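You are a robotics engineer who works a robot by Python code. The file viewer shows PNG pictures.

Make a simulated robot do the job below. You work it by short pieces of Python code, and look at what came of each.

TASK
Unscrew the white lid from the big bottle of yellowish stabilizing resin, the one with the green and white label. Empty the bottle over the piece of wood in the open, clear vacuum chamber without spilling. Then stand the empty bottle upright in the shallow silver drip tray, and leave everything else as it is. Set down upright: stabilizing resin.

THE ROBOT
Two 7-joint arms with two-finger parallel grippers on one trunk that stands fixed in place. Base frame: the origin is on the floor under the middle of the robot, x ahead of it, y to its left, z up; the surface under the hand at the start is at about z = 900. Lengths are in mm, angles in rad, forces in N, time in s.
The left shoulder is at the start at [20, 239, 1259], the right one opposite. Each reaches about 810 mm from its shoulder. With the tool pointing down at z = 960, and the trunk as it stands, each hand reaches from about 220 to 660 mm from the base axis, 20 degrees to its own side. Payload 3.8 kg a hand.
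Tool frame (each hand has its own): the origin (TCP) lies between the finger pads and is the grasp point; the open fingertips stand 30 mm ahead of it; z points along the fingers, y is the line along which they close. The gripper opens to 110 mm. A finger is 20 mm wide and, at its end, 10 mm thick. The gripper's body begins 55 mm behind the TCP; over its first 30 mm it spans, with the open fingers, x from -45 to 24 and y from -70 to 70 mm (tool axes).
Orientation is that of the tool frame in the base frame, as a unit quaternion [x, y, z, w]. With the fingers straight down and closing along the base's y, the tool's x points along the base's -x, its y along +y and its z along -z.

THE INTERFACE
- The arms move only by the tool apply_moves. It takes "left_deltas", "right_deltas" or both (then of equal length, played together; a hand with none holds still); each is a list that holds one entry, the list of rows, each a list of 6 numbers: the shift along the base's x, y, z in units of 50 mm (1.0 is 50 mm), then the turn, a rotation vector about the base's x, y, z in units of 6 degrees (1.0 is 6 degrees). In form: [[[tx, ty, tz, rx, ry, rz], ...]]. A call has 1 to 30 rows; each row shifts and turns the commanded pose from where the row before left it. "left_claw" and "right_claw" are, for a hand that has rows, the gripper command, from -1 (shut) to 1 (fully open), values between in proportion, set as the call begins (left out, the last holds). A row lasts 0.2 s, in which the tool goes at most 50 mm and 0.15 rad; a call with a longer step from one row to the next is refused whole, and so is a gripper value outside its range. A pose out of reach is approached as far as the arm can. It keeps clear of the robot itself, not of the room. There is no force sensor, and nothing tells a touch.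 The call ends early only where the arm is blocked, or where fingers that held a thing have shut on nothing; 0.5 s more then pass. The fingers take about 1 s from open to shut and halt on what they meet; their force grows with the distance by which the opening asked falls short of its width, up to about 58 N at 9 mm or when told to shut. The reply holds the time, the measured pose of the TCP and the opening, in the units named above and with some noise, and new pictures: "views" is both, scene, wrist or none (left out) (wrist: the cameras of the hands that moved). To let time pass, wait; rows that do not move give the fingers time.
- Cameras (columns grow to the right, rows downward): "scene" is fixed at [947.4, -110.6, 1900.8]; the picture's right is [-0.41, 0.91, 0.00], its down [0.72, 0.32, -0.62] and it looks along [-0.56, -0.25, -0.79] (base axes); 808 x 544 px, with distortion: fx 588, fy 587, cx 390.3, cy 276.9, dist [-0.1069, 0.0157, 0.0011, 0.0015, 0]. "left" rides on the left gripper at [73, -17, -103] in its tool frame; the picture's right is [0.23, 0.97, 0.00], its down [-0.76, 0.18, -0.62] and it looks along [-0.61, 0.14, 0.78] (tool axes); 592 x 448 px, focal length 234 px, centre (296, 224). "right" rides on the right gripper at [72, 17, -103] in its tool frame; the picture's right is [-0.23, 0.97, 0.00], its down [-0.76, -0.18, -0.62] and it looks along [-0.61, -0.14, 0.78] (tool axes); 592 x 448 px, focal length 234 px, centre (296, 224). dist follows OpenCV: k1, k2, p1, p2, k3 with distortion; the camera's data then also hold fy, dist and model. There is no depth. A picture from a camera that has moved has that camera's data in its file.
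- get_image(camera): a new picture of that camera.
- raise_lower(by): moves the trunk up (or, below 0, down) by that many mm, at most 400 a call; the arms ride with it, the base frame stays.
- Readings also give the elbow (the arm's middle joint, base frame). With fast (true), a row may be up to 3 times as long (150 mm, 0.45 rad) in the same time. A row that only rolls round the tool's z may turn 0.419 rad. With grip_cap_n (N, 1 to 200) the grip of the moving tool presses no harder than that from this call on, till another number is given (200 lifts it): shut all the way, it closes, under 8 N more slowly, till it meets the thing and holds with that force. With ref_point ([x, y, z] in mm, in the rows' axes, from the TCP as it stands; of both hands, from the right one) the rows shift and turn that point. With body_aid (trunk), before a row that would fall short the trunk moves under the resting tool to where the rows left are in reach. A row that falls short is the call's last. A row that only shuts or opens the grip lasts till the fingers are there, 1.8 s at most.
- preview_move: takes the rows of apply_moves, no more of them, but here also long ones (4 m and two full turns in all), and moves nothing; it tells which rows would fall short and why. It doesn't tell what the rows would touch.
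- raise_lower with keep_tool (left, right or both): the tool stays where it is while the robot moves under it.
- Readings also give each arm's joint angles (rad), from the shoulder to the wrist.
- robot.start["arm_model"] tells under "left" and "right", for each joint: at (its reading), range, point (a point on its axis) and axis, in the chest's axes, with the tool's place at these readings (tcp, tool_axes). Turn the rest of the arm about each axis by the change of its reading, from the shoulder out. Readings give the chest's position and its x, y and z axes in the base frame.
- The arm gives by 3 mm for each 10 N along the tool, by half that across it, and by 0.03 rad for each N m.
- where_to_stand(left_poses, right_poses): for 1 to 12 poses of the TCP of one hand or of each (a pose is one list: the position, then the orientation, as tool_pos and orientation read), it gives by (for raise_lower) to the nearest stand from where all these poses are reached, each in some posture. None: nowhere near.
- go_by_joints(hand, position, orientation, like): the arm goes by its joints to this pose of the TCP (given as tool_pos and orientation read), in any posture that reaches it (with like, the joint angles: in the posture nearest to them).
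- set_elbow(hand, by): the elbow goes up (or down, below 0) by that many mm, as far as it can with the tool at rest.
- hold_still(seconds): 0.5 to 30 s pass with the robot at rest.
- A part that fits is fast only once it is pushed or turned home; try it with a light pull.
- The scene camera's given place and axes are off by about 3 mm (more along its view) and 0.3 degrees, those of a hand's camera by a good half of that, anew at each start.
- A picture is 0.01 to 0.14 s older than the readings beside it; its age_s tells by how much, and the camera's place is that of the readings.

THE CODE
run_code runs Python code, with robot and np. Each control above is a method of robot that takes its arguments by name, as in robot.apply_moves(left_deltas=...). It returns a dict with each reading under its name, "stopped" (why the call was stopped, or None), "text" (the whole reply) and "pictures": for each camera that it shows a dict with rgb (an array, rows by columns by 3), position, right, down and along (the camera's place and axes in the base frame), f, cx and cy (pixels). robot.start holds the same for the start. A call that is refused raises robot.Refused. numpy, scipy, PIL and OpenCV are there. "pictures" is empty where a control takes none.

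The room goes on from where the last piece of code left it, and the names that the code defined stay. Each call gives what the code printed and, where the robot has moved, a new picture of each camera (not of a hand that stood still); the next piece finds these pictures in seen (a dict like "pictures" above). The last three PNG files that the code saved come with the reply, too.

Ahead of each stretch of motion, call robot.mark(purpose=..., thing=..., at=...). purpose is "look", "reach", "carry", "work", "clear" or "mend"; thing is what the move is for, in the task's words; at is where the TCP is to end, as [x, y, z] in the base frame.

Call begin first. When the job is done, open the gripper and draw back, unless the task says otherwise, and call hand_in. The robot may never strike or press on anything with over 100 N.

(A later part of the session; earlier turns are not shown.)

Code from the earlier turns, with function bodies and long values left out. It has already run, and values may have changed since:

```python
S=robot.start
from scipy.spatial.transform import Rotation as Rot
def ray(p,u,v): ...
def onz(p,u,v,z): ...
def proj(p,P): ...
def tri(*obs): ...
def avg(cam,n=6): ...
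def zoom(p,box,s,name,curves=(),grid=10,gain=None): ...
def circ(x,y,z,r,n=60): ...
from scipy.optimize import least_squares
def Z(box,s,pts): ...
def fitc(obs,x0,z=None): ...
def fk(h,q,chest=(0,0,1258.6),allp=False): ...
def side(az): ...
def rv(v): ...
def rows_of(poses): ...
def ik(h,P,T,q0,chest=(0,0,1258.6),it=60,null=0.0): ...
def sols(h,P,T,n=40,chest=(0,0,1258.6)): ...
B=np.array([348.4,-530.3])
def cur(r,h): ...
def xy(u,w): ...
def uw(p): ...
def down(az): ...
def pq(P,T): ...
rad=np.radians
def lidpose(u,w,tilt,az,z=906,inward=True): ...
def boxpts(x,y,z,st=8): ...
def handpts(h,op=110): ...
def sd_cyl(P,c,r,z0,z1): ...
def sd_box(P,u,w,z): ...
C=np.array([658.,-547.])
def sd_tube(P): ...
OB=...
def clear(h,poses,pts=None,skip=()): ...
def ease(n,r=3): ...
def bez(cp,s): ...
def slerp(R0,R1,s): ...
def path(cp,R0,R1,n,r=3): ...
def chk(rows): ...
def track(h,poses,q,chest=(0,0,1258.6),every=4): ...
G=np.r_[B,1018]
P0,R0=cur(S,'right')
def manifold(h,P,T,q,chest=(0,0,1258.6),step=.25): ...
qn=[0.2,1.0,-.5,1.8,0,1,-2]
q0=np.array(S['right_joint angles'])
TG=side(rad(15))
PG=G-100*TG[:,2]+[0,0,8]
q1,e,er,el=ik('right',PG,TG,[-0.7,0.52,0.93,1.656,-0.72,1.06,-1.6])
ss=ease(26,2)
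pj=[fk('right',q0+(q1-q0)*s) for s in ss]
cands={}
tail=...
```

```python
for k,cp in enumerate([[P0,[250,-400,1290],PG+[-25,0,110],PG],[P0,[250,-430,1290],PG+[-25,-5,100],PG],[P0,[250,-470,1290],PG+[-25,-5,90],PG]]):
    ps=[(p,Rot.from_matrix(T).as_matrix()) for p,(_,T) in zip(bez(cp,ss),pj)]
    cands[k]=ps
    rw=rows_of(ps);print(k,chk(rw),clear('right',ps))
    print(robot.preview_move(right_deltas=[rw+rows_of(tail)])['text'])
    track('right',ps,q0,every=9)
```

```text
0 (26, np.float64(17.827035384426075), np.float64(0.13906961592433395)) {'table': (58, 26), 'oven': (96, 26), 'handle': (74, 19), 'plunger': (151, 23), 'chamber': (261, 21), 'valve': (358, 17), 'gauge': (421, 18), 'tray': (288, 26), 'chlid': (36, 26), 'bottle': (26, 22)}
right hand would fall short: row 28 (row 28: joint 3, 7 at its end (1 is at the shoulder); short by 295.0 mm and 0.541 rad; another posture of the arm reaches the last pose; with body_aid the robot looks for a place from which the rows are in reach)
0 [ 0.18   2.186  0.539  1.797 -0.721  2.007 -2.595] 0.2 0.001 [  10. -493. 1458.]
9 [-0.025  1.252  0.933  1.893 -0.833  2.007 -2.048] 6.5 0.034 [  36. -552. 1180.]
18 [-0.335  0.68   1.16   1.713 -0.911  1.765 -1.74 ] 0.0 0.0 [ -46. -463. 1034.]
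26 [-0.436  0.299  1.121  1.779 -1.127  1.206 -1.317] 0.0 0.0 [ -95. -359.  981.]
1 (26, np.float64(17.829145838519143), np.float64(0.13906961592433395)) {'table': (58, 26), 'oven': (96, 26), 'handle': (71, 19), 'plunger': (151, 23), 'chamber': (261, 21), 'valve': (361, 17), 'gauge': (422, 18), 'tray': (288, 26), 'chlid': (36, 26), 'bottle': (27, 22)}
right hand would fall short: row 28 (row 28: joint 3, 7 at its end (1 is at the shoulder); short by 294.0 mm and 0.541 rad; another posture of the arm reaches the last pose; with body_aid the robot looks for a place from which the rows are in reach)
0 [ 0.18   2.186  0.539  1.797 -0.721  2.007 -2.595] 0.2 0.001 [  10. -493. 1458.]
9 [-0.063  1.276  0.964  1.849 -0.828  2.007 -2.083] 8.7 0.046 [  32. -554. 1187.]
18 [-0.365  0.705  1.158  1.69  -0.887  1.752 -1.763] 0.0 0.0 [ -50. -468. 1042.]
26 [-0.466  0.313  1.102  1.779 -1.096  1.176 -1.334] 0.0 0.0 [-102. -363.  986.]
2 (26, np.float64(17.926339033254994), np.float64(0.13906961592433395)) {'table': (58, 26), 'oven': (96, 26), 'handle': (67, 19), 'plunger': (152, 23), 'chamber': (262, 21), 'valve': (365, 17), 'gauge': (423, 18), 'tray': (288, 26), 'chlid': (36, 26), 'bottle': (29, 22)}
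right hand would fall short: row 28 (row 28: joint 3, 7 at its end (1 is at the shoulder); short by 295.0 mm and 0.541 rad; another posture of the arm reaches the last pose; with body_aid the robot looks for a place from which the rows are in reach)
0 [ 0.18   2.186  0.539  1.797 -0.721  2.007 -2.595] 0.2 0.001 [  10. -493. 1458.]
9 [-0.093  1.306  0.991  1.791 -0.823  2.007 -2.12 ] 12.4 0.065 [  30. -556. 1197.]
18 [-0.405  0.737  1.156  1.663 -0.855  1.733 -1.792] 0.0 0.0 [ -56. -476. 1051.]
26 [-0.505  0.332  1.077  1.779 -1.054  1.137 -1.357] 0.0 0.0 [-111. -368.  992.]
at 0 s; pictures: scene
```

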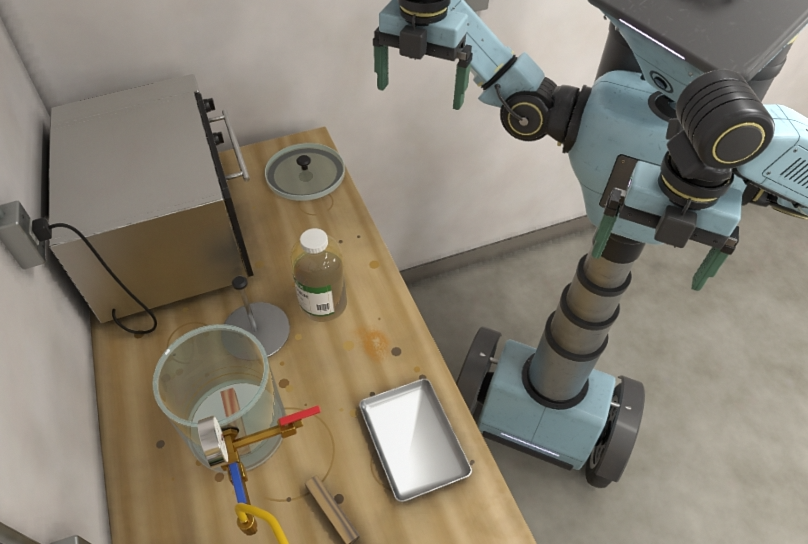

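```python
OB['chlid']=lambda P:np.minimum(sd_cyl(P,[23,-757],105,900,922),sd_cyl(P,[23,-757],22,900,965))
for az in(10,15,20):
  for back in(120,135,150):
    T=side(rad(az));P=G-back*T[:,2]+[0,0,5]
    q1,e,er,el=ik('right',P,T,[-0.75,0.45,1.0,1.7,-0.8,1.06,-1.55])
    ps=[fk('right',q0+(q1-q0)*s) for s in np.linspace(0,1,41)]
    c=clear('right',ps)
    print(az,back,q1,el.round(),{k:c[k] for k in('bottle','handle','chlid')})
```

```text
10 120 [-0.742  0.347  0.994  1.859 -0.827  0.896 -1.512] [-167. -372. 1030.] {'bottle': (-8, 35), 'handle': (71, 28), 'chlid': (70, 40)}
10 135 [-0.761  0.328  1.023  1.852 -0.807  0.933 -1.525] [-174. -367. 1033.] {'bottle': (-2, 35), 'handle': (71, 27), 'chlid': (70, 40)}
10 150 [-0.78   0.31   1.05   1.843 -0.788  0.97  -1.538] [-180. -362. 1036.] {'bottle': (2, 34), 'handle': (70, 27), 'chlid': (70, 40)}
15 120 [-0.72   0.419  0.999  1.759 -0.786  1.008 -1.534] [-156. -393. 1034.] {'bottle': (-1, 35), 'handle': (59, 33), 'chlid': (58, 40)}
15 135 [-0.739  0.405  1.027  1.748 -0.769  1.044 -1.546] [-162. -389. 1037.] {'bottle': (4, 35), 'handle': (57, 32), 'chlid': (57, 40)}
15 150 [-0.758  0.393  1.054  1.734 -0.751  1.081 -1.557] [-167. -386. 1039.] {'bottle': (5, 34), 'handle': (56, 32), 'chlid': (55, 40)}
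20 120 [-0.694  0.494  0.993  1.654 -0.751  1.118 -1.557] [-142. -414. 1039.] {'bottle': (5, 35), 'handle': (42, 33), 'chlid': (53, 40)}
20 135 [-0.714  0.486  1.02   1.637 -0.735  1.155 -1.568] [-147. -412. 1042.] {'bottle': (9, 34), 'handle': (41, 32), 'chlid': (52, 40)}
20 150 [-0.732  0.478  1.047  1.618 -0.72   1.191 -1.579] [-153. -410. 1045.] {'bottle': (10, 34), 'handle': (38, 32), 'chlid': (44, 40)}
at 0 s; pictures: none, as the robot has not moved
```

```python
for az in(10,15):
  for back,up in((130,50),(130,70),(140,90)):
    T=side(rad(az));P=G-back*T[:,2]+[0,0,up]
    q1,e,er,el=ik('right',P,T,[-0.6,0.45,1.1,1.9,-0.9,1.1,-1.5])
    ps=[fk('right',q0+(q1-q0)*s) for s in np.linspace(0,1,41)]
    c=clear('right',ps)
    print(az,back,up,q1,el.round(),{k:c[k] for k in('bottle','handle','chlid')})
```

```text
10 130 50 [-0.717  0.324  1.129  1.955 -0.93   0.953 -1.312] [-166. -367. 1026.] {'bottle': (18, 36), 'handle': (81, 32), 'chlid': (107, 40)}
10 130 70 [-0.741  0.345  1.16   1.993 -0.927  0.932 -1.257] [-170. -373. 1034.] {'bottle': (29, 36), 'handle': (86, 33), 'chlid': (123, 40)}
10 140 90 [-0.774  0.353  1.216  2.022 -0.905  0.938 -1.213] [-177. -376. 1042.] {'bottle': (46, 36), 'handle': (88, 40), 'chlid': (136, 40)}
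15 130 50 [-0.696  0.398  1.133  1.851 -0.878  1.061 -1.347] [-154. -388. 1030.] {'bottle': (22, 36), 'handle': (65, 33), 'chlid': (97, 40)}
15 130 70 [-0.717  0.417  1.165  1.889 -0.872  1.042 -1.295] [-158. -394. 1037.] {'bottle': (33, 36), 'handle': (71, 33), 'chlid': (114, 40)}
15 140 90 [-0.749  0.426  1.22   1.913 -0.851  1.05  -1.252] [-165. -397. 1045.] {'bottle': (50, 36), 'handle': (77, 40), 'chlid': (129, 40)}
at 0 s; pictures: none, as the robot has not moved
```

```python
TG=side(rad(15));PG=G-135*TG[:,2]+[0,0,80]
q1,e,er,el=ik('right',PG,TG,[-0.6,0.45,1.1,1.9,-0.9,1.1,-1.5])
robot.mark(purpose='reach',thing='bottle of stabilizing resin',at=[float(v) for v in G])
r=robot.go_by_joints(hand='right',position=pq(PG,TG)[:3],orientation=pq(PG,TG)[3:],like=[float(v) for v in q1])
print(PG,q1);print(r['text'])
```

```text
[ 218.    -565.241 1098.   ] [-0.733  0.421  1.193  1.902 -0.862  1.046 -1.273]
t: 3.6
left_tool_pos: [421.9, -7.5, 1391.7]
left_orientation: [-0.001, 1.0, 0.0, 0.001]
left_opening: 110.1
left_joint angles: [2.182, 0.033, -1.438, 1.005, -1.096, 1.997, -2.021]
left_elbow: [281.1, 219.6, 1447.5]
right_tool_pos: [218.0, -565.1, 1099.1]
right_orientation: [0.701, 0.094, 0.701, -0.09]
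right_opening: 109.9
right_joint angles: [-1.112, 0.574, 1.084, 1.904, -0.365, 0.817, -1.674]
right_elbow: [-203.6, -434.8, 1131.1]
trunk travel left (down, up): [-356.0, 214.0]
chest position: [-0.0, 0.8, 1258.9]
chest axes: [[1.0, -0.0001, 0.0], [0.0001, 1.0, 0.0], [0.0, 0.0, 1.0]]
at 4 s; pictures: scene, right
```

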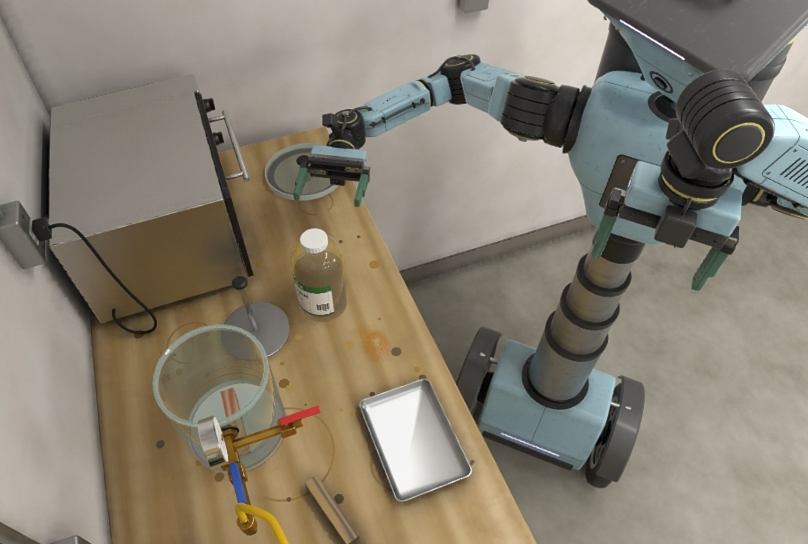

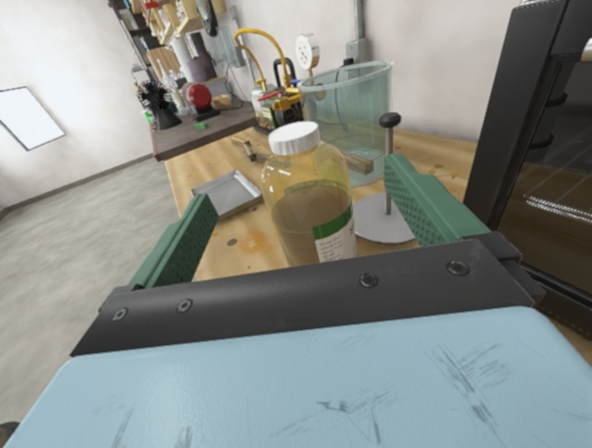

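```python
r1=avg('right')
zoom(r1,(240,105,380,275),8,'a.png',curves=[circ(*B,z,rr) for z,rr in[(900,48.5),(1018,48.5),(1050,48.5),(1101,25),(1087,25)]])
zoom(r1,(240,105,380,275),8,'b.png')
zoom(r1,(230,20,430,200),6,'c.png',curves=[circ(*C,1097,87),circ(*C,900,91),circ(468,-624.5,1062,14)])
```

```text
at 4 s; pictures: a.png, b.png, c.png
```

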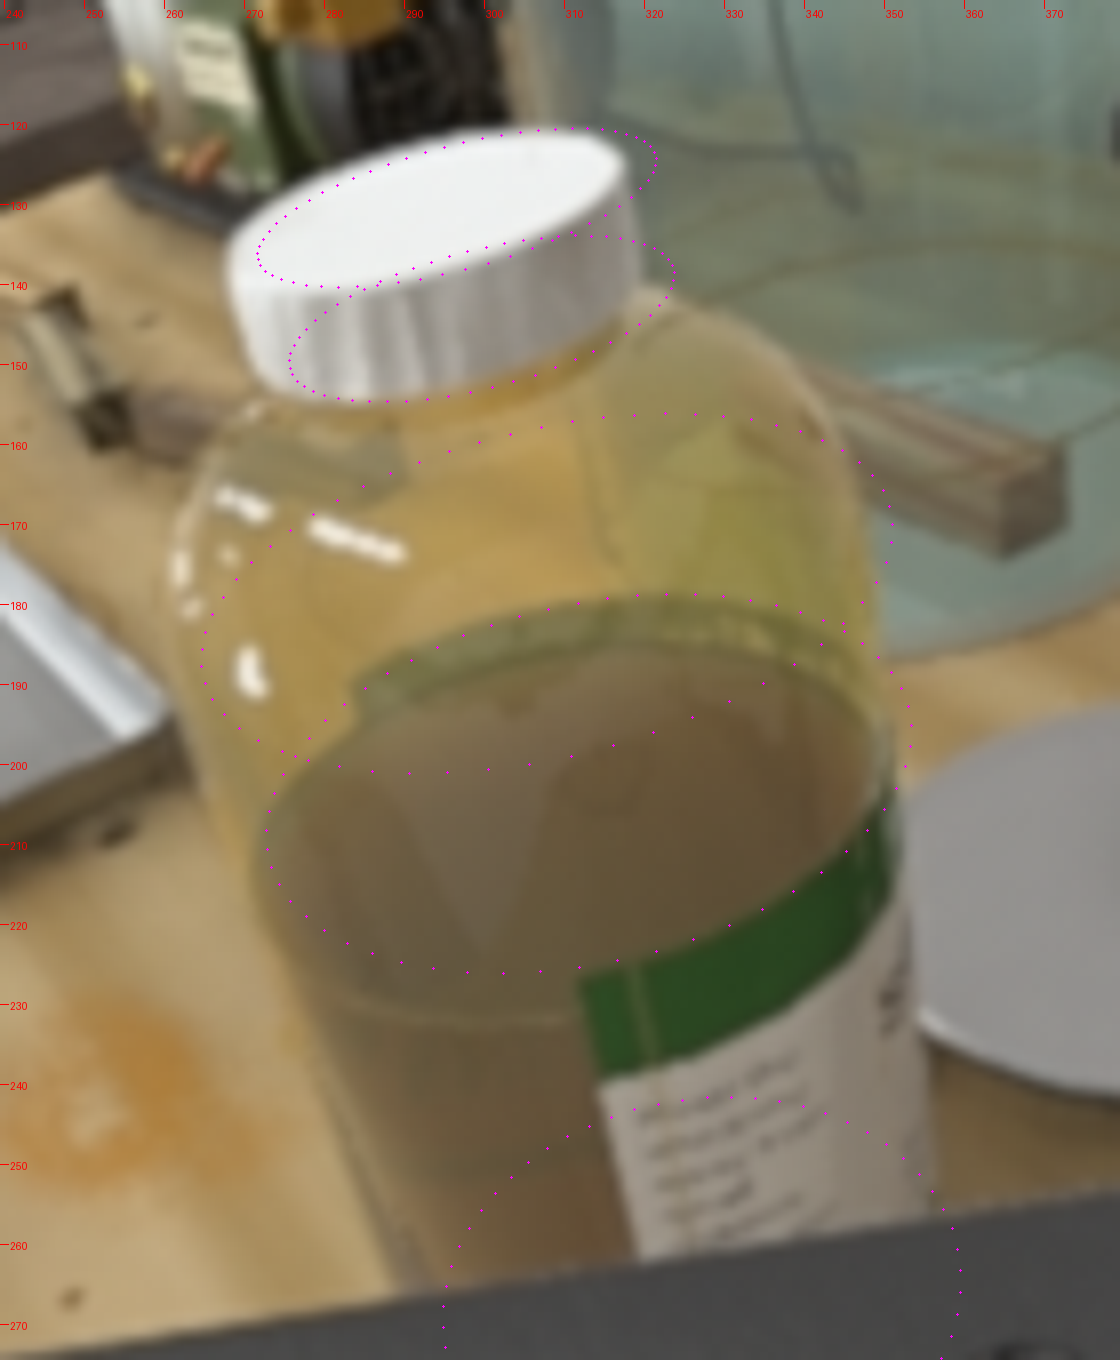

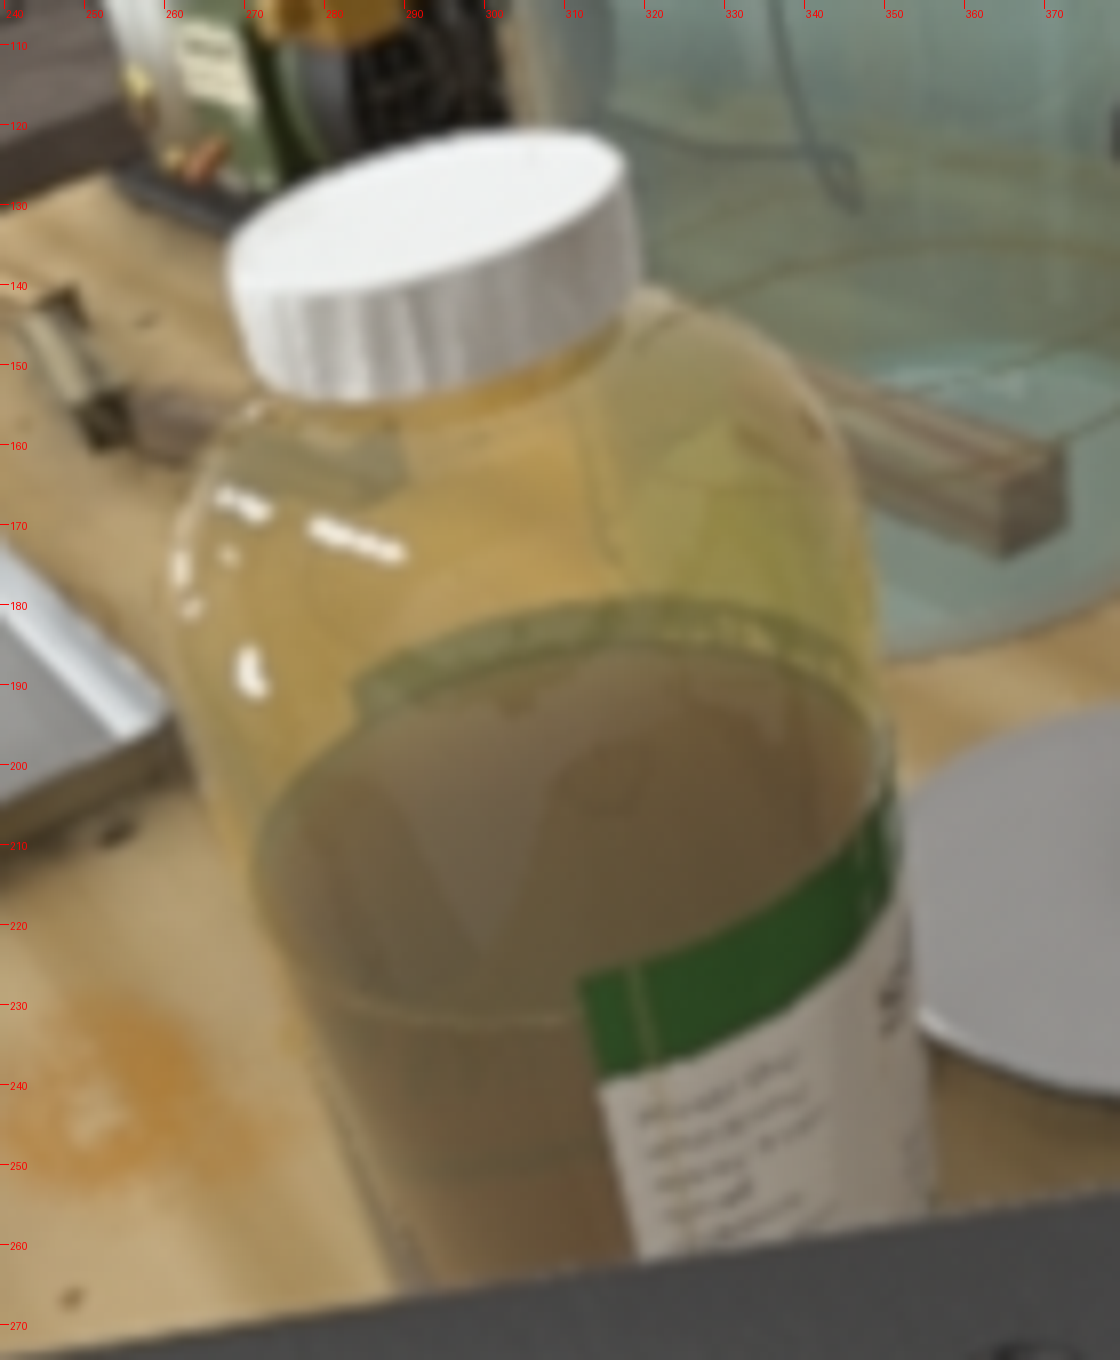

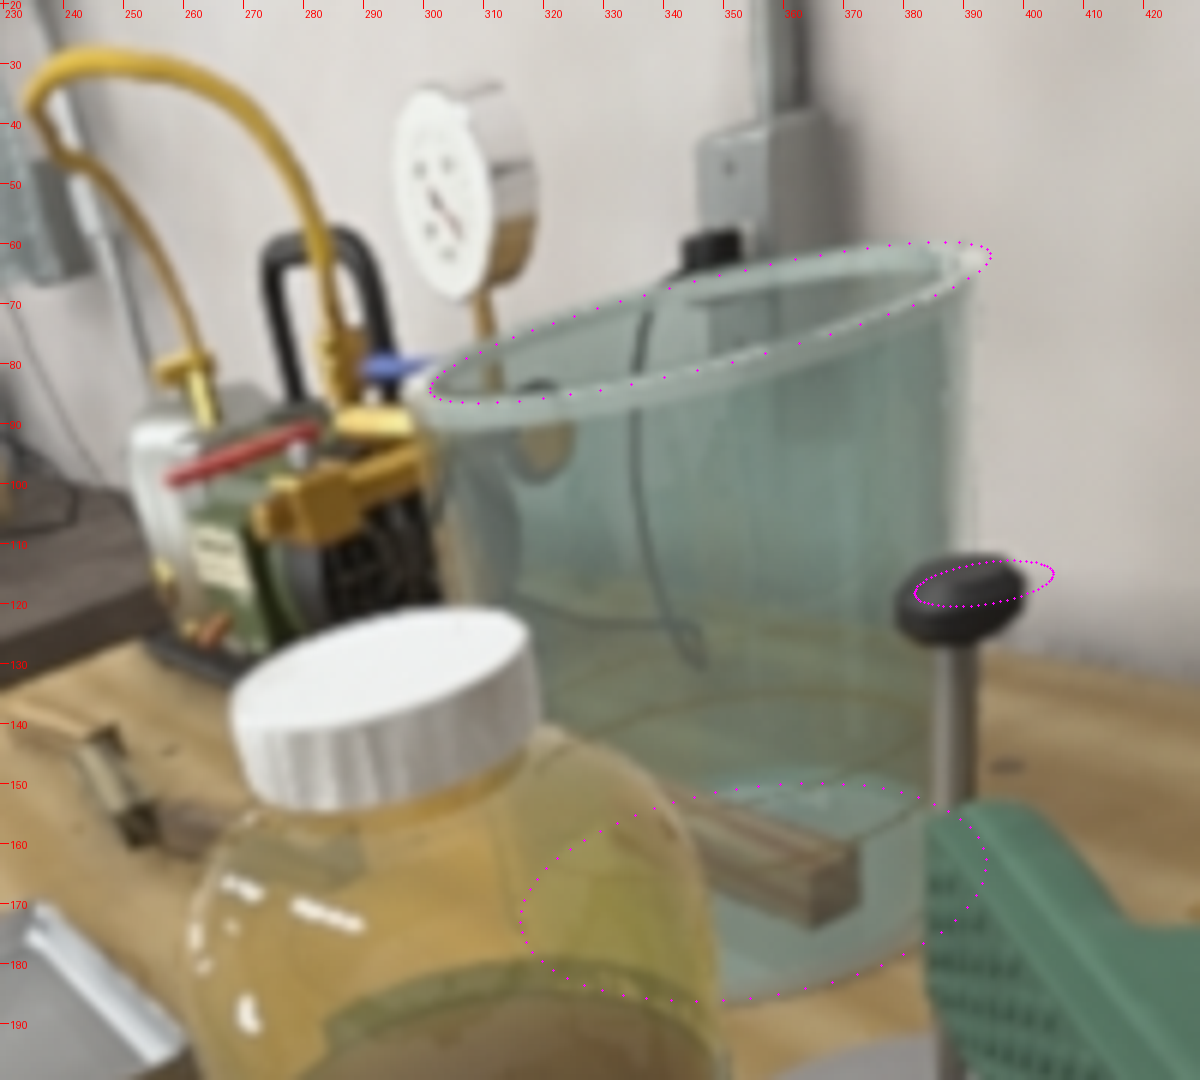

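```python
rr1=robot.get_image(camera='right');print(rr1['text'])
Pc,Tc=cur(r,'right')
print((r1['position']-Pc)@Tc, r1['right']@Tc, r1['down']@Tc, r1['along']@Tc)
def fingers(P,T,op):
    out=[]
    for sy in(1,-1):
        for x in(10,-10):
            z=np.linspace(-30,30,31);out.append(np.c_[0*z+x,0*z+sy*op/2,z])
        x=np.linspace(-10,10,11);out.append(np.c_[x,0*x+sy*op/2,0*x+30])
        y=np.linspace(0,10,6);out.append(np.c_[0*y+10,sy*(op/2+y),0*y+30])
    return [o@T.T+P for o in out]
zoom(r1,(110,180,240,300),8,'a.png',curves=fingers(Pc,Tc,110))
zoom(r1,(370,140,500,260),8,'b.png',curves=fingers(Pc,Tc,110))
sc1=avg('scene')
zoom(sc1,(280,130,390,260),10,'c.png',curves=fingers(Pc,Tc,110)+[circ(*B,1101,25)])
```

```text
taken
[  71.034   16.399 -102.138] [-0.231  0.973  0.001] [-0.761 -0.18  -0.624] [-0.607 -0.145  0.782]
at 4 s; pictures: a.png, b.png, c.png
```

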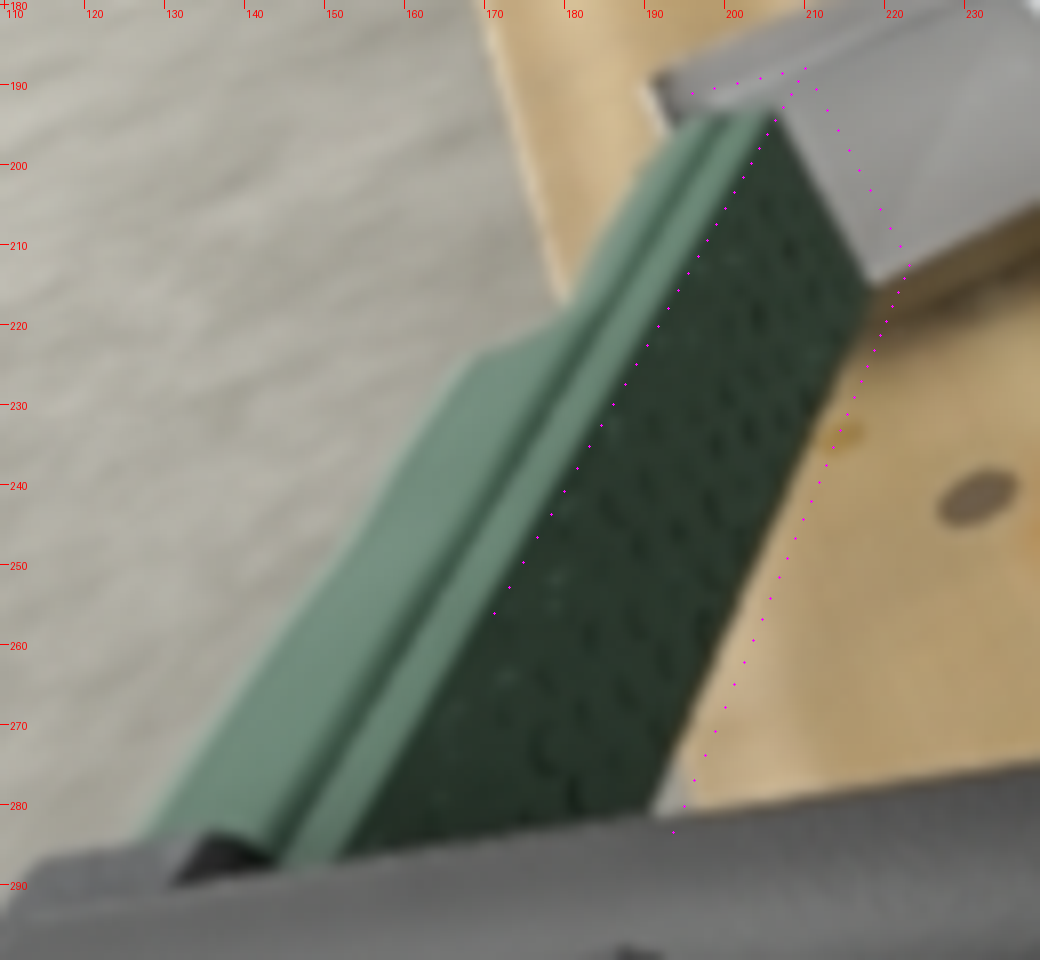

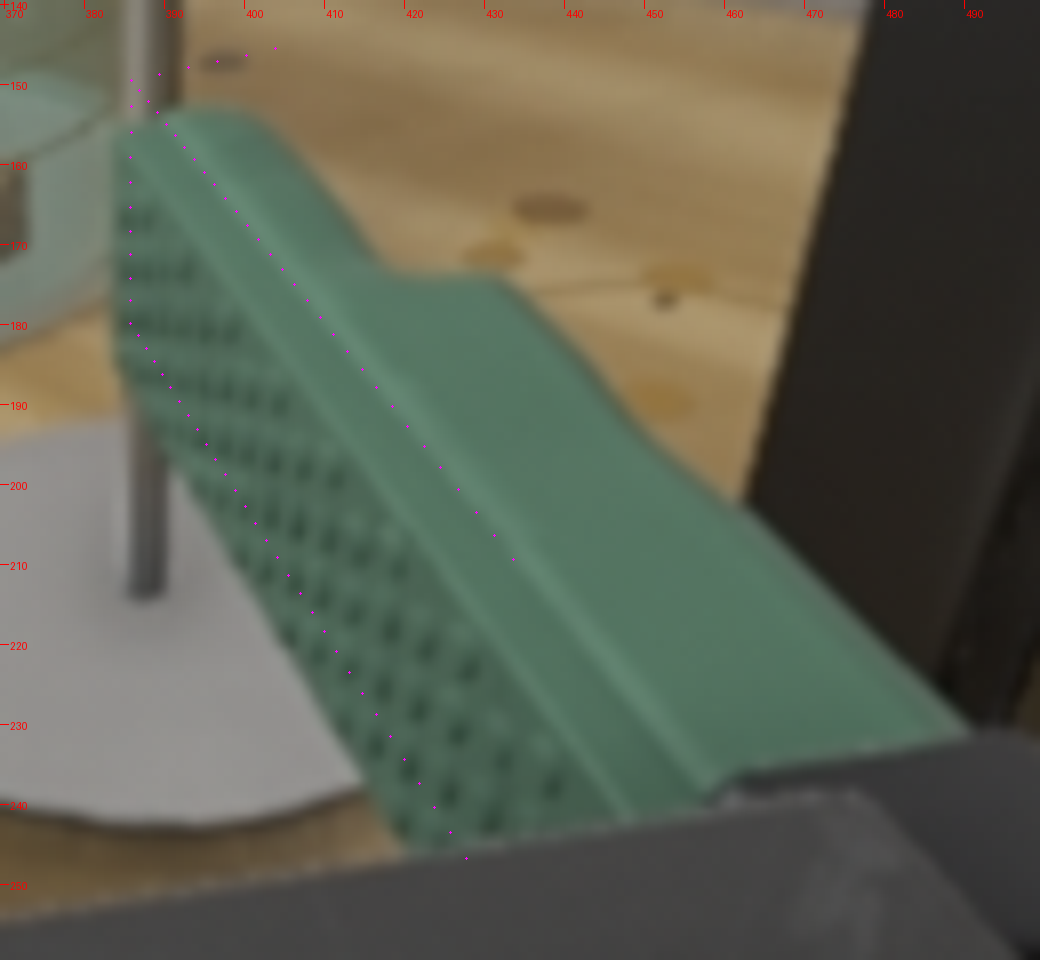

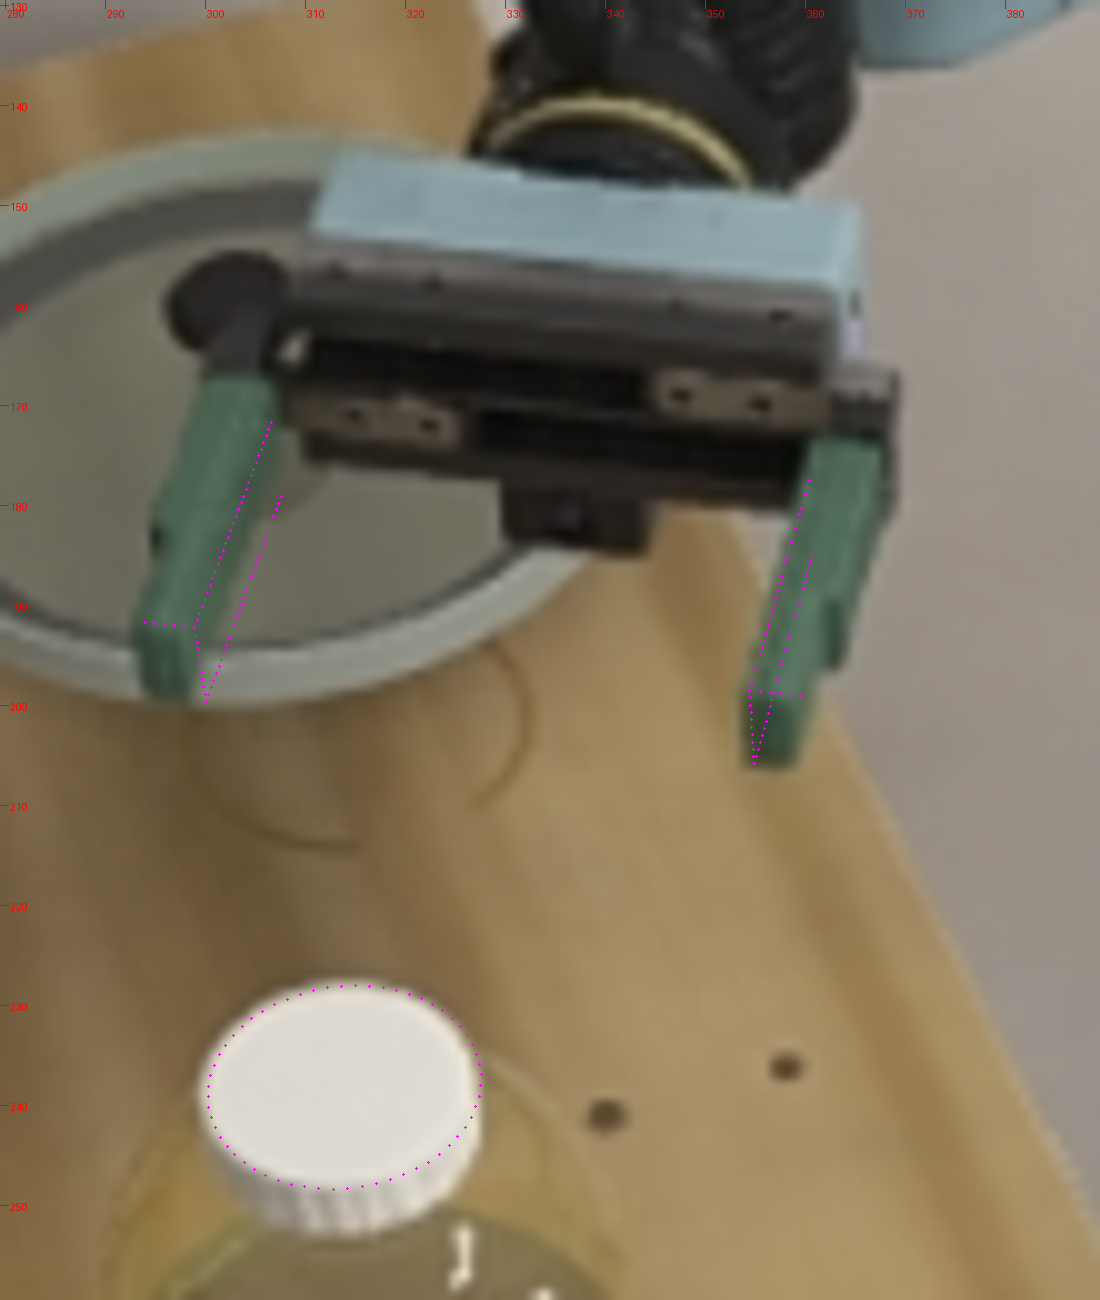

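```python
B=np.array([348.3,-529.7]);DZ=4.0
G=np.r_[B,1017]-DZ*TG[:,2]
p2=path([PG,PG+20*TG[:,2]+[0,0,-55],G-75*TG[:,2],G],TG,TG,11,3)
rw=rows_of(p2);print(chk(rw),clear('right',p2))
for azU in(40,50,60,70):
    tail=[(G,TG),(G+[0,0,40],TG),([465,-125,1058],side(rad(azU))),([555,-425,1120],side(rad(40))),([630,-515,1200],side(rad(40))@rv([0,0,rad(150)])),([555,-425,1120],side(rad(40))),([552,-244,1020],side(rad(45))),([480,-315,1060],side(rad(45)))]
    print(azU,robot.preview_move(right_deltas=[rw+rows_of(tail)])['text'])
```

```text
(11, np.float64(19.76640832624296), np.float64(0.0)) {'table': (49, 11), 'oven': (88, 8), 'handle': (79, 0), 'plunger': (69, 11), 'chamber': (179, 11), 'valve': (279, 11), 'gauge': (355, 11), 'tray': (207, 11), 'chlid': (68, 7), 'bottle': (6, 9)}
40 every row is in reach
50 every row is in reach
60 every row is in reach
70 every row is in reach
at 4 s; pictures: scene
```

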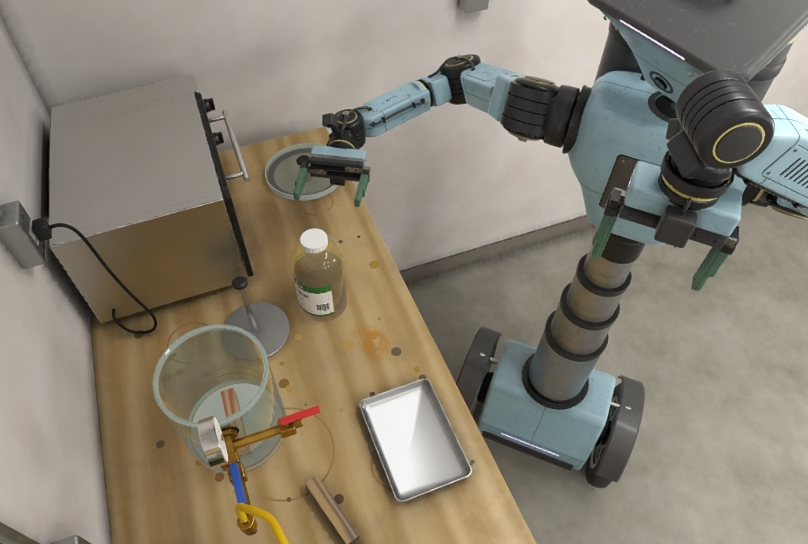

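```python
r=robot.apply_moves(right_deltas=[rw],right_claw=1)
print(G);print(r['text'])
```

```text
[ 344.436 -530.735 1017.   ]
t: 6.2
left_tool_pos: [421.9, -7.5, 1391.8]
left_orientation: [-0.001, 1.0, 0.0, 0.001]
left_opening: 110.1
left_joint angles: [2.182, 0.033, -1.438, 1.009, -1.096, 1.997, -2.019]
left_elbow: [281.8, 217.5, 1444.4]
right_tool_pos: [344.1, -530.4, 1016.6]
right_orientation: [0.701, 0.094, 0.701, -0.092]
right_opening: 109.9
right_joint angles: [-0.627, 0.646, 0.672, 1.759, -0.684, 0.649, -1.628]
right_elbow: [-106.2, -450.1, 1047.9]
right joints allow a turn about the tool's z of: [5.585, -1.745]
trunk travel left (down, up): [-356.0, 214.0]
chest position: [-0.0, 0.7, 1259.3]
chest axes: [[1.0, 0.0, 0.0], [0.0, 1.0, 0.0], [0.0, 0.0, 1.0]]
at 6 s; pictures: scene, right
```

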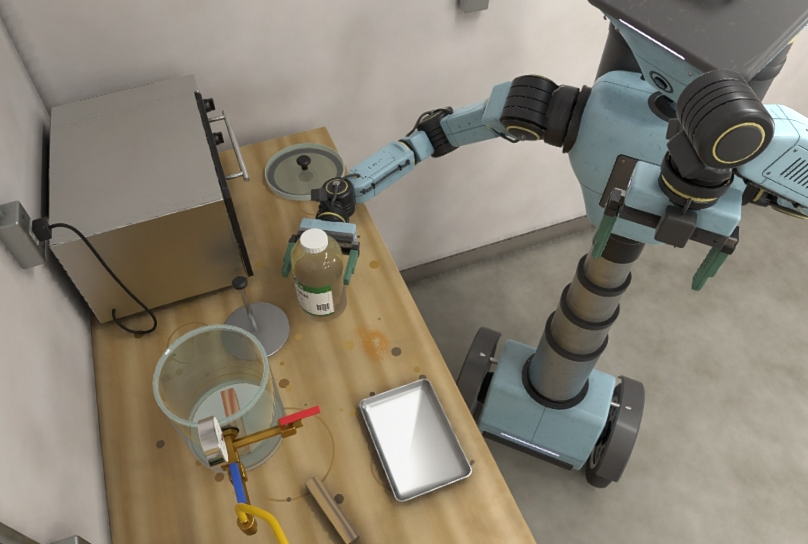

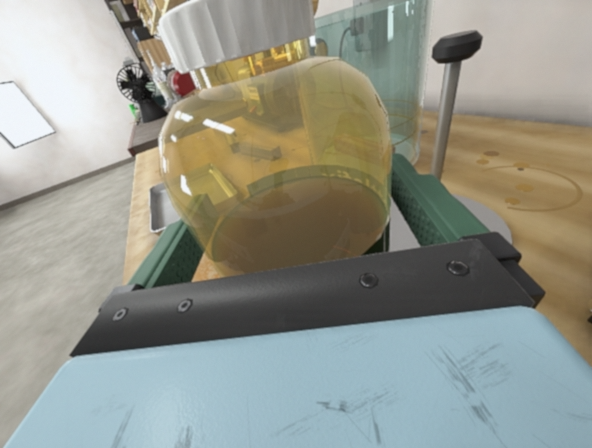

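```python
r=robot.apply_moves(right_deltas=[[[0]*6]],right_claw=-1,grip_cap_n=50)
print(r['text'])
r2=avg('right');rG=r
# corrected right camera (from its own fingertips)
def fixcam(p,d):
    q=dict(p);q['position']=p['position']+d[0]*p['right']+d[1]*p['down']+d[2]*p['along'];return q
obsF=Z((110,180),8,[(775,105),(873,288)])+Z((370,140),8,[(116,128),(114,350)])
FP=np.array([[10,-55,30],[-10,-55,30],[10,55,30],[-10,55,30.]])
nom={'position':np.array([72.2,17,-103.]),'right':np.array([-0.229,0.9734,0]),'down':np.array([-0.7605,-0.179,-0.624]),'along':np.array([-0.6075,-0.143,0.7813]),'f':233.9,'cx':296,'cy':224}
f=least_squares(lambda d:np.r_[(proj(fixcam(nom,d),FP)-obsF).ravel(),d/3],[0,0,0]);dR=f.x;print(dR,f.fun)
zoom(fixcam(r2,dR),(140,0,420,290),4,'a.png',curves=[circ(*B,z,rr) for z,rr in[(1018,48.5),(1050,48.5),(1060,45),(1070,38),(1079,22),(1101,25),(1087,25)]],grid=20)
```

```text
t: 7.0
left_tool_pos: [422.0, -7.4, 1391.7]
left_orientation: [-0.001, 1.0, 0.0, 0.001]
left_opening: 110.1
left_joint angles: [2.182, 0.033, -1.438, 1.007, -1.096, 1.997, -2.019]
left_elbow: [281.8, 217.5, 1444.4]
right_tool_pos: [344.0, -530.2, 1016.6]
right_orientation: [0.701, 0.095, 0.701, -0.092]
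right_opening: 99.6
right_joint angles: [-0.628, 0.646, 0.672, 1.759, -0.684, 0.649, -1.628]
right_elbow: [-106.2, -450.1, 1047.9]
right joints allow a turn about the tool's z of: [5.585, -1.745]
trunk travel left (down, up): [-356.0, 214.0]
chest position: [-0.0, 0.7, 1259.3]
chest axes: [[1.0, 0.0, 0.0], [0.0, 1.0, 0.0], [0.0, 0.0, 1.0]]
[ 1.349 -2.52   2.877] [-0.081 -0.437  1.071  1.145 -0.527 -1.591 -0.219  0.955  0.45  -0.84   0.959]
at 7 s; pictures: scene, right, a.png
```

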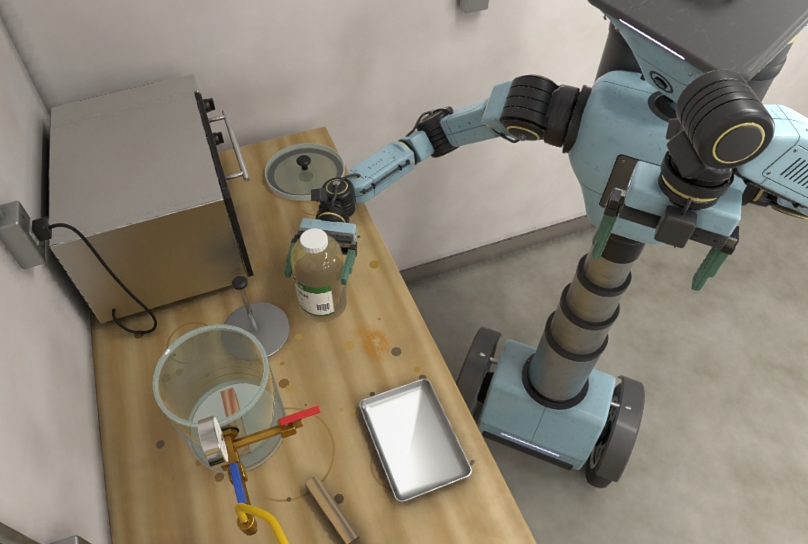

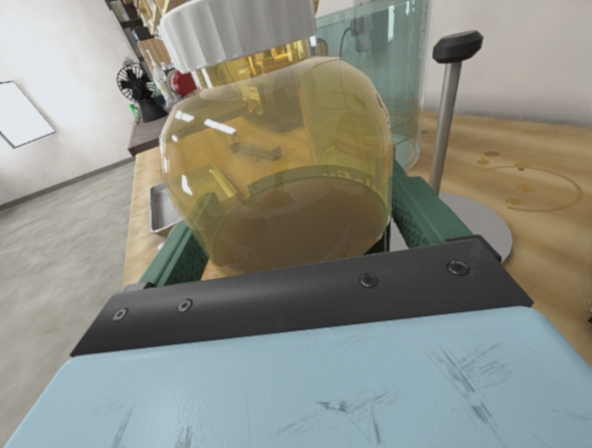

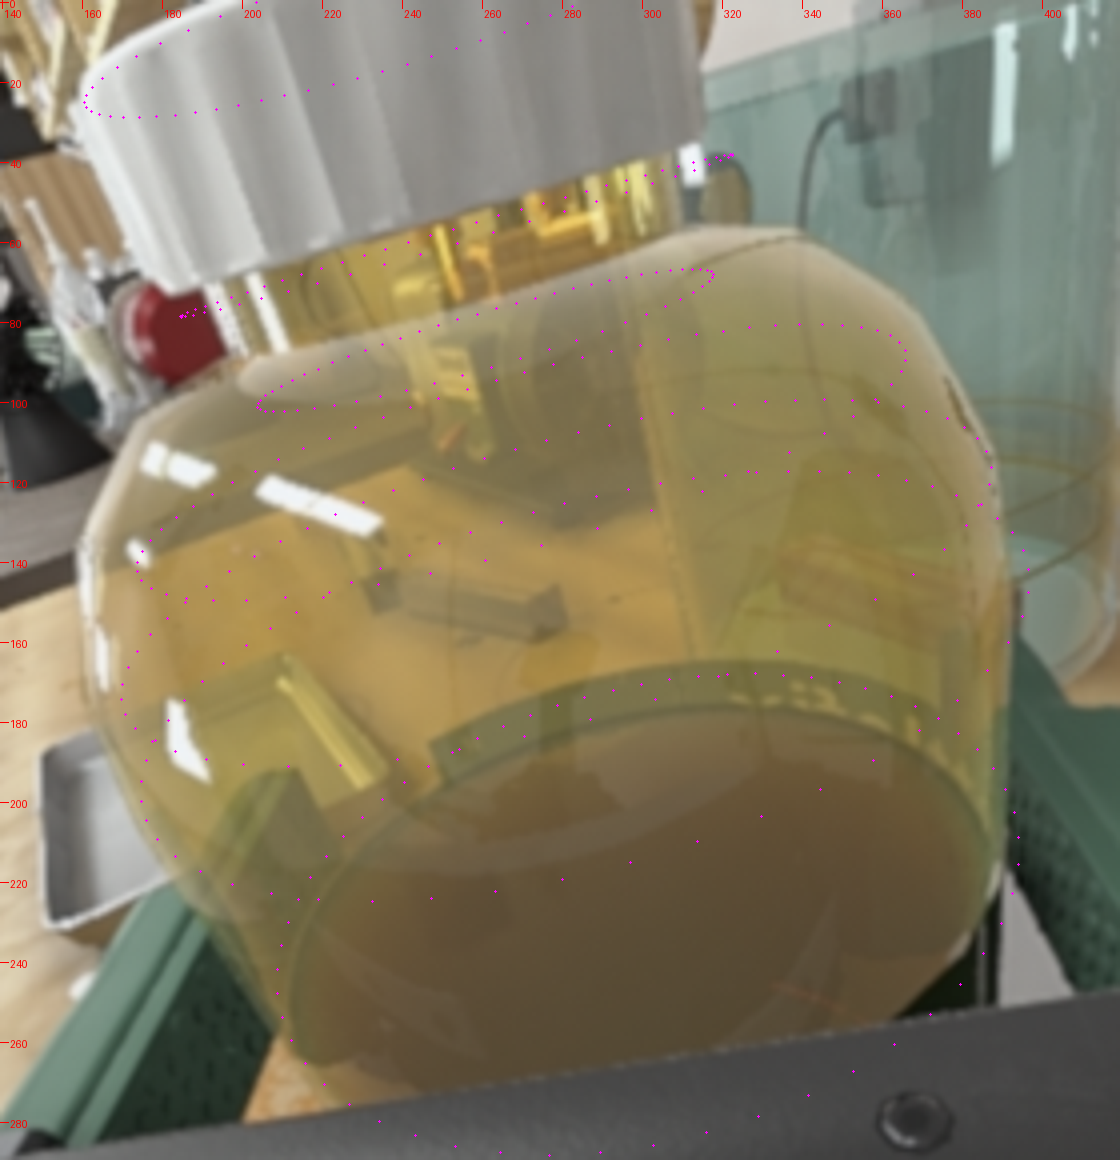

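```python
U=np.array([465,-120.]);
L0=cur(r,'left');L0=(L0[0],down(np.pi))
def yawrows(deg,n): return [[0,0,0,0,0,deg/6/n]]*n
for a0 in(180,160,150,140,130,120,110,100,90):
    pre=rows_of([L0,([*U,1160],down(rad(a0)))])
    t=robot.preview_move(left_deltas=[pre+yawrows(440,22)])['text']
    print(a0,t[:260])
```

```text
180 left hand would fall short: row 17, 18, 19, 20, 21, 22, 23 (row 17: the arm would meet the robot's body; short by 0.0 mm and 0.332 rad; another posture of the arm reaches the last pose; with body_aid the robot looks for a place from which the rows are in reach
160 left hand would fall short: row 18, 19, 20, 21, 22, 23 (row 18: the arm would meet the robot's body; short by 0.0 mm and 0.332 rad; another posture of the arm reaches the last pose; with body_aid the robot looks for a place from which the rows are in reach)
150 left hand would fall short: row 18, 19, 20, 21, 22, 23 (row 18: the arm would meet the robot's body; short by 0.0 mm and 0.157 rad; another posture of the arm reaches the last pose; with body_aid the robot looks for a place from which the rows are in reach)
140 left hand would fall short: row 19, 20, 21, 22, 23 (row 19: the arm would meet the robot's body; short by 0.0 mm and 0.332 rad; another posture of the arm reaches the last pose; with body_aid the robot looks for a place from which the rows are in reach)
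130 left hand would fall short: row 19, 20, 21, 22, 23 (row 19: the arm would meet the robot's body; short by 0.0 mm and 0.157 rad; another posture of the arm reaches the last pose; with body_aid the robot looks for a place from which the rows are in reach)
120 left hand would fall short: row 20, 21, 22, 23 (row 20: the arm would meet the robot's body; short by 0.0 mm and 0.332 rad; another posture of the arm reaches the last pose; with body_aid the robot looks for a place from which the rows are in reach)
110 left hand would fall short: row 1, 2, 20, 21, 22, 23 (row 1: joint 7 at its end (1 is at the shoulder); short by 32.0 mm and 0.14 rad; another posture of the arm reaches the last pose; with body_aid the robot looks for a place from which the rows are in reach)
100 left hand would fall short: row 1, 2, 21, 22, 23 (row 1: joint 7 at its end (1 is at the shoulder); short by 58.0 mm and 0.314 rad; another posture of the arm reaches the last pose; with body_aid the robot looks for a place from which the rows are in reach)
90 left hand would fall short: row 1, 2, 3, 21, 22, 23 (row 1: joint 7 at its end (1 is at the shoulder); short by 78.0 mm and 0.471 rad; another posture of the arm reaches the last pose; with body_aid the robot looks for a place from which the rows are in reach)
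at 7 s; pictures: scene
```

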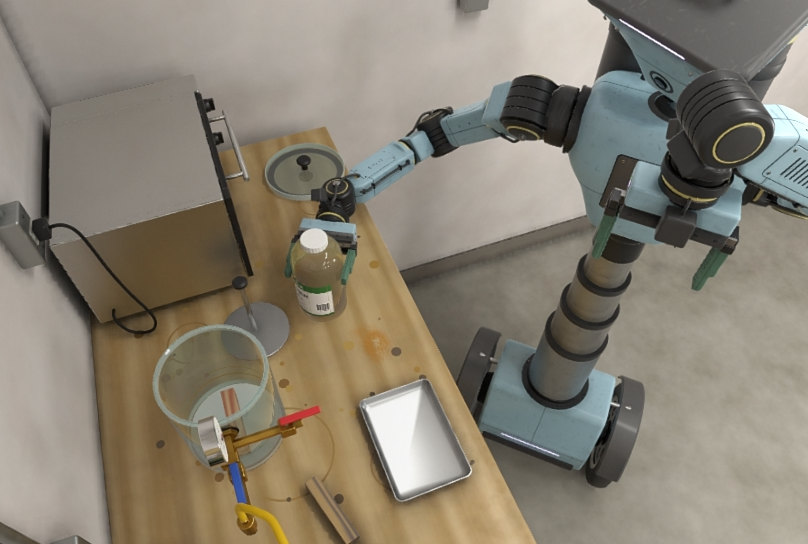

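```python
TU=side(rad(55));PU=np.r_[U,1062]-DZ*TU[:,2]
N=17
pR=path([G,G+[0,0,70],[365,-400,1064],PU],TG,TU,N,4)
TL=down(rad(128));PLh=np.r_[U,1062+85+30+22]
pL=path([L0[0],(L0[0]+PLh)/2+[10,-25,10],PLh],L0[1],TL,N,4)
def bottlepts():
    prof=[(x,50) for x in np.arange(-117,40,6)]+[(44,48),(50,45),(55,41),(60,34),(64,25),(70,23),(77,23),(84,23)]
    return np.vstack([circ(0,DZ,x,rr,36)[:,[2,0,1]] for x,rr in prof])
BP=bottlepts()
rwR,rwL=rows_of(pR),rows_of(pL);print(chk(rwR),chk(rwL),clear('right',pR[3:],BP,skip=('bottle',)))
t=robot.preview_move(right_deltas=[rwR],left_deltas=[rwL])['text'];print(t)
if 'every' in t:
    robot.mark(purpose='carry',thing='bottle of stabilizing resin',at=[float(v) for v in PU])
    r=robot.apply_moves(right_deltas=[rwR],left_deltas=[rwL],left_claw=76/55-1)
    print(PU,PLh);print(r['text'])
```

```text
(17, np.float64(33.095238903750904), np.float64(0.051503002906463355)) (17, np.float64(16.937026141710938), np.float64(0.06695390377840237)) {'table': (36, 0), 'oven': (134, 0), 'handle': (154, 0), 'plunger': (100, 0), 'chamber': (166, 1), 'valve': (178, 6), 'gauge': (307, 4), 'tray': (31, 10), 'chlid': (259, 0)}
every row is in reach
[ 462.706 -123.277 1062.   ] [ 465. -120. 1199.]
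t: 9.4
left_tool_pos: [450.3, -76.9, 1296.7]
left_orientation: [0.237, 0.971, 0.0, -0.002]
left_opening: 76.0
left_joint angles: [2.094, -0.133, -1.641, 0.929, -1.063, 1.768, -2.524]
left_elbow: [294.2, 167.1, 1415.2]
right_tool_pos: [397.3, -322.6, 1063.9]
right_orientation: [0.671, 0.217, 0.674, -0.22]
right_opening: 67.4
right_joint angles: [-0.499, 0.89, 0.248, 2.121, -0.761, 0.354, -1.477]
right_elbow: [-48.6, -495.4, 1073.2]
left joints allow a turn about the tool's z of: [0.524, -5.76]
right joints allow a turn about the tool's z of: [6.109, -1.92]
trunk travel left (down, up): [-356.0, 214.0]
chest position: [-0.5, 1.3, 1259.7]
chest axes: [[1.0, 0.0, 0.0002], [0.0, 1.0, 0.0], [-0.0002, 0.0, 1.0]]
stopped in row 10 (right hand): the held thing left the tool; the commanded pose is now the measured one
at 10 s; pictures: scene, right, left
```

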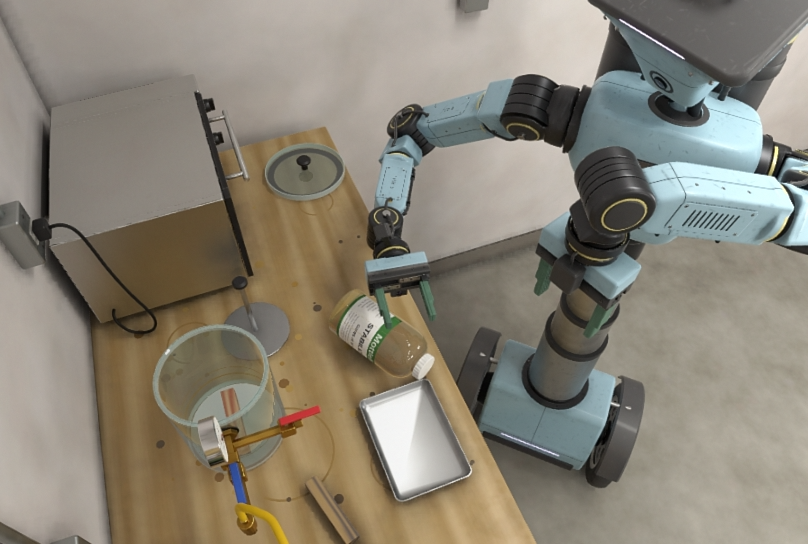

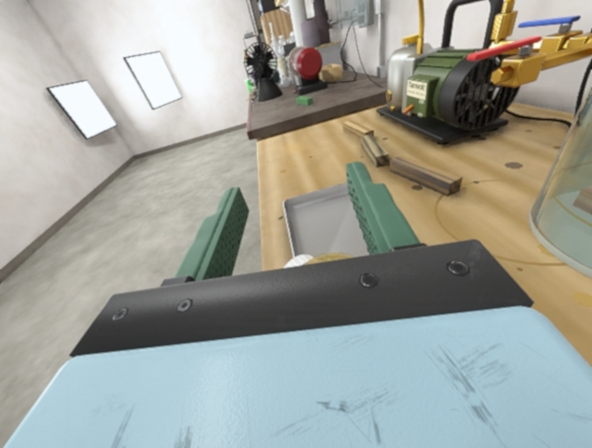

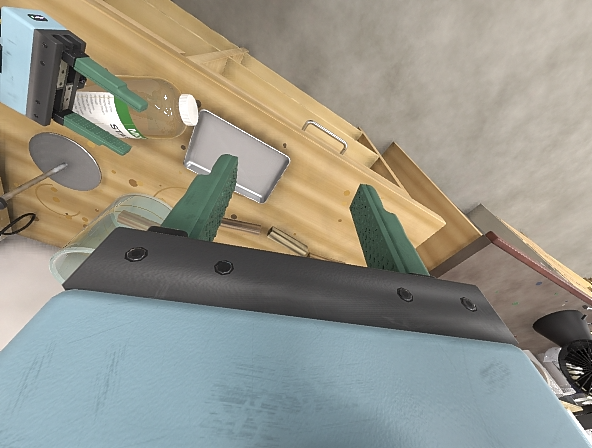

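```python
sA=seen['scene']
g=robot.get_image(camera='scene');sB=g['pictures']['scene']
print({k:v for k,v in g.items() if k!='pictures'})
zoom(sA,(300,240,480,420),6,'a.png');zoom(sB,(300,240,480,420),6,'b.png')
```

```text
{'stopped': None, 'text': 'taken', 'taken': ''}
at 11 s; pictures: a.png, b.png
```

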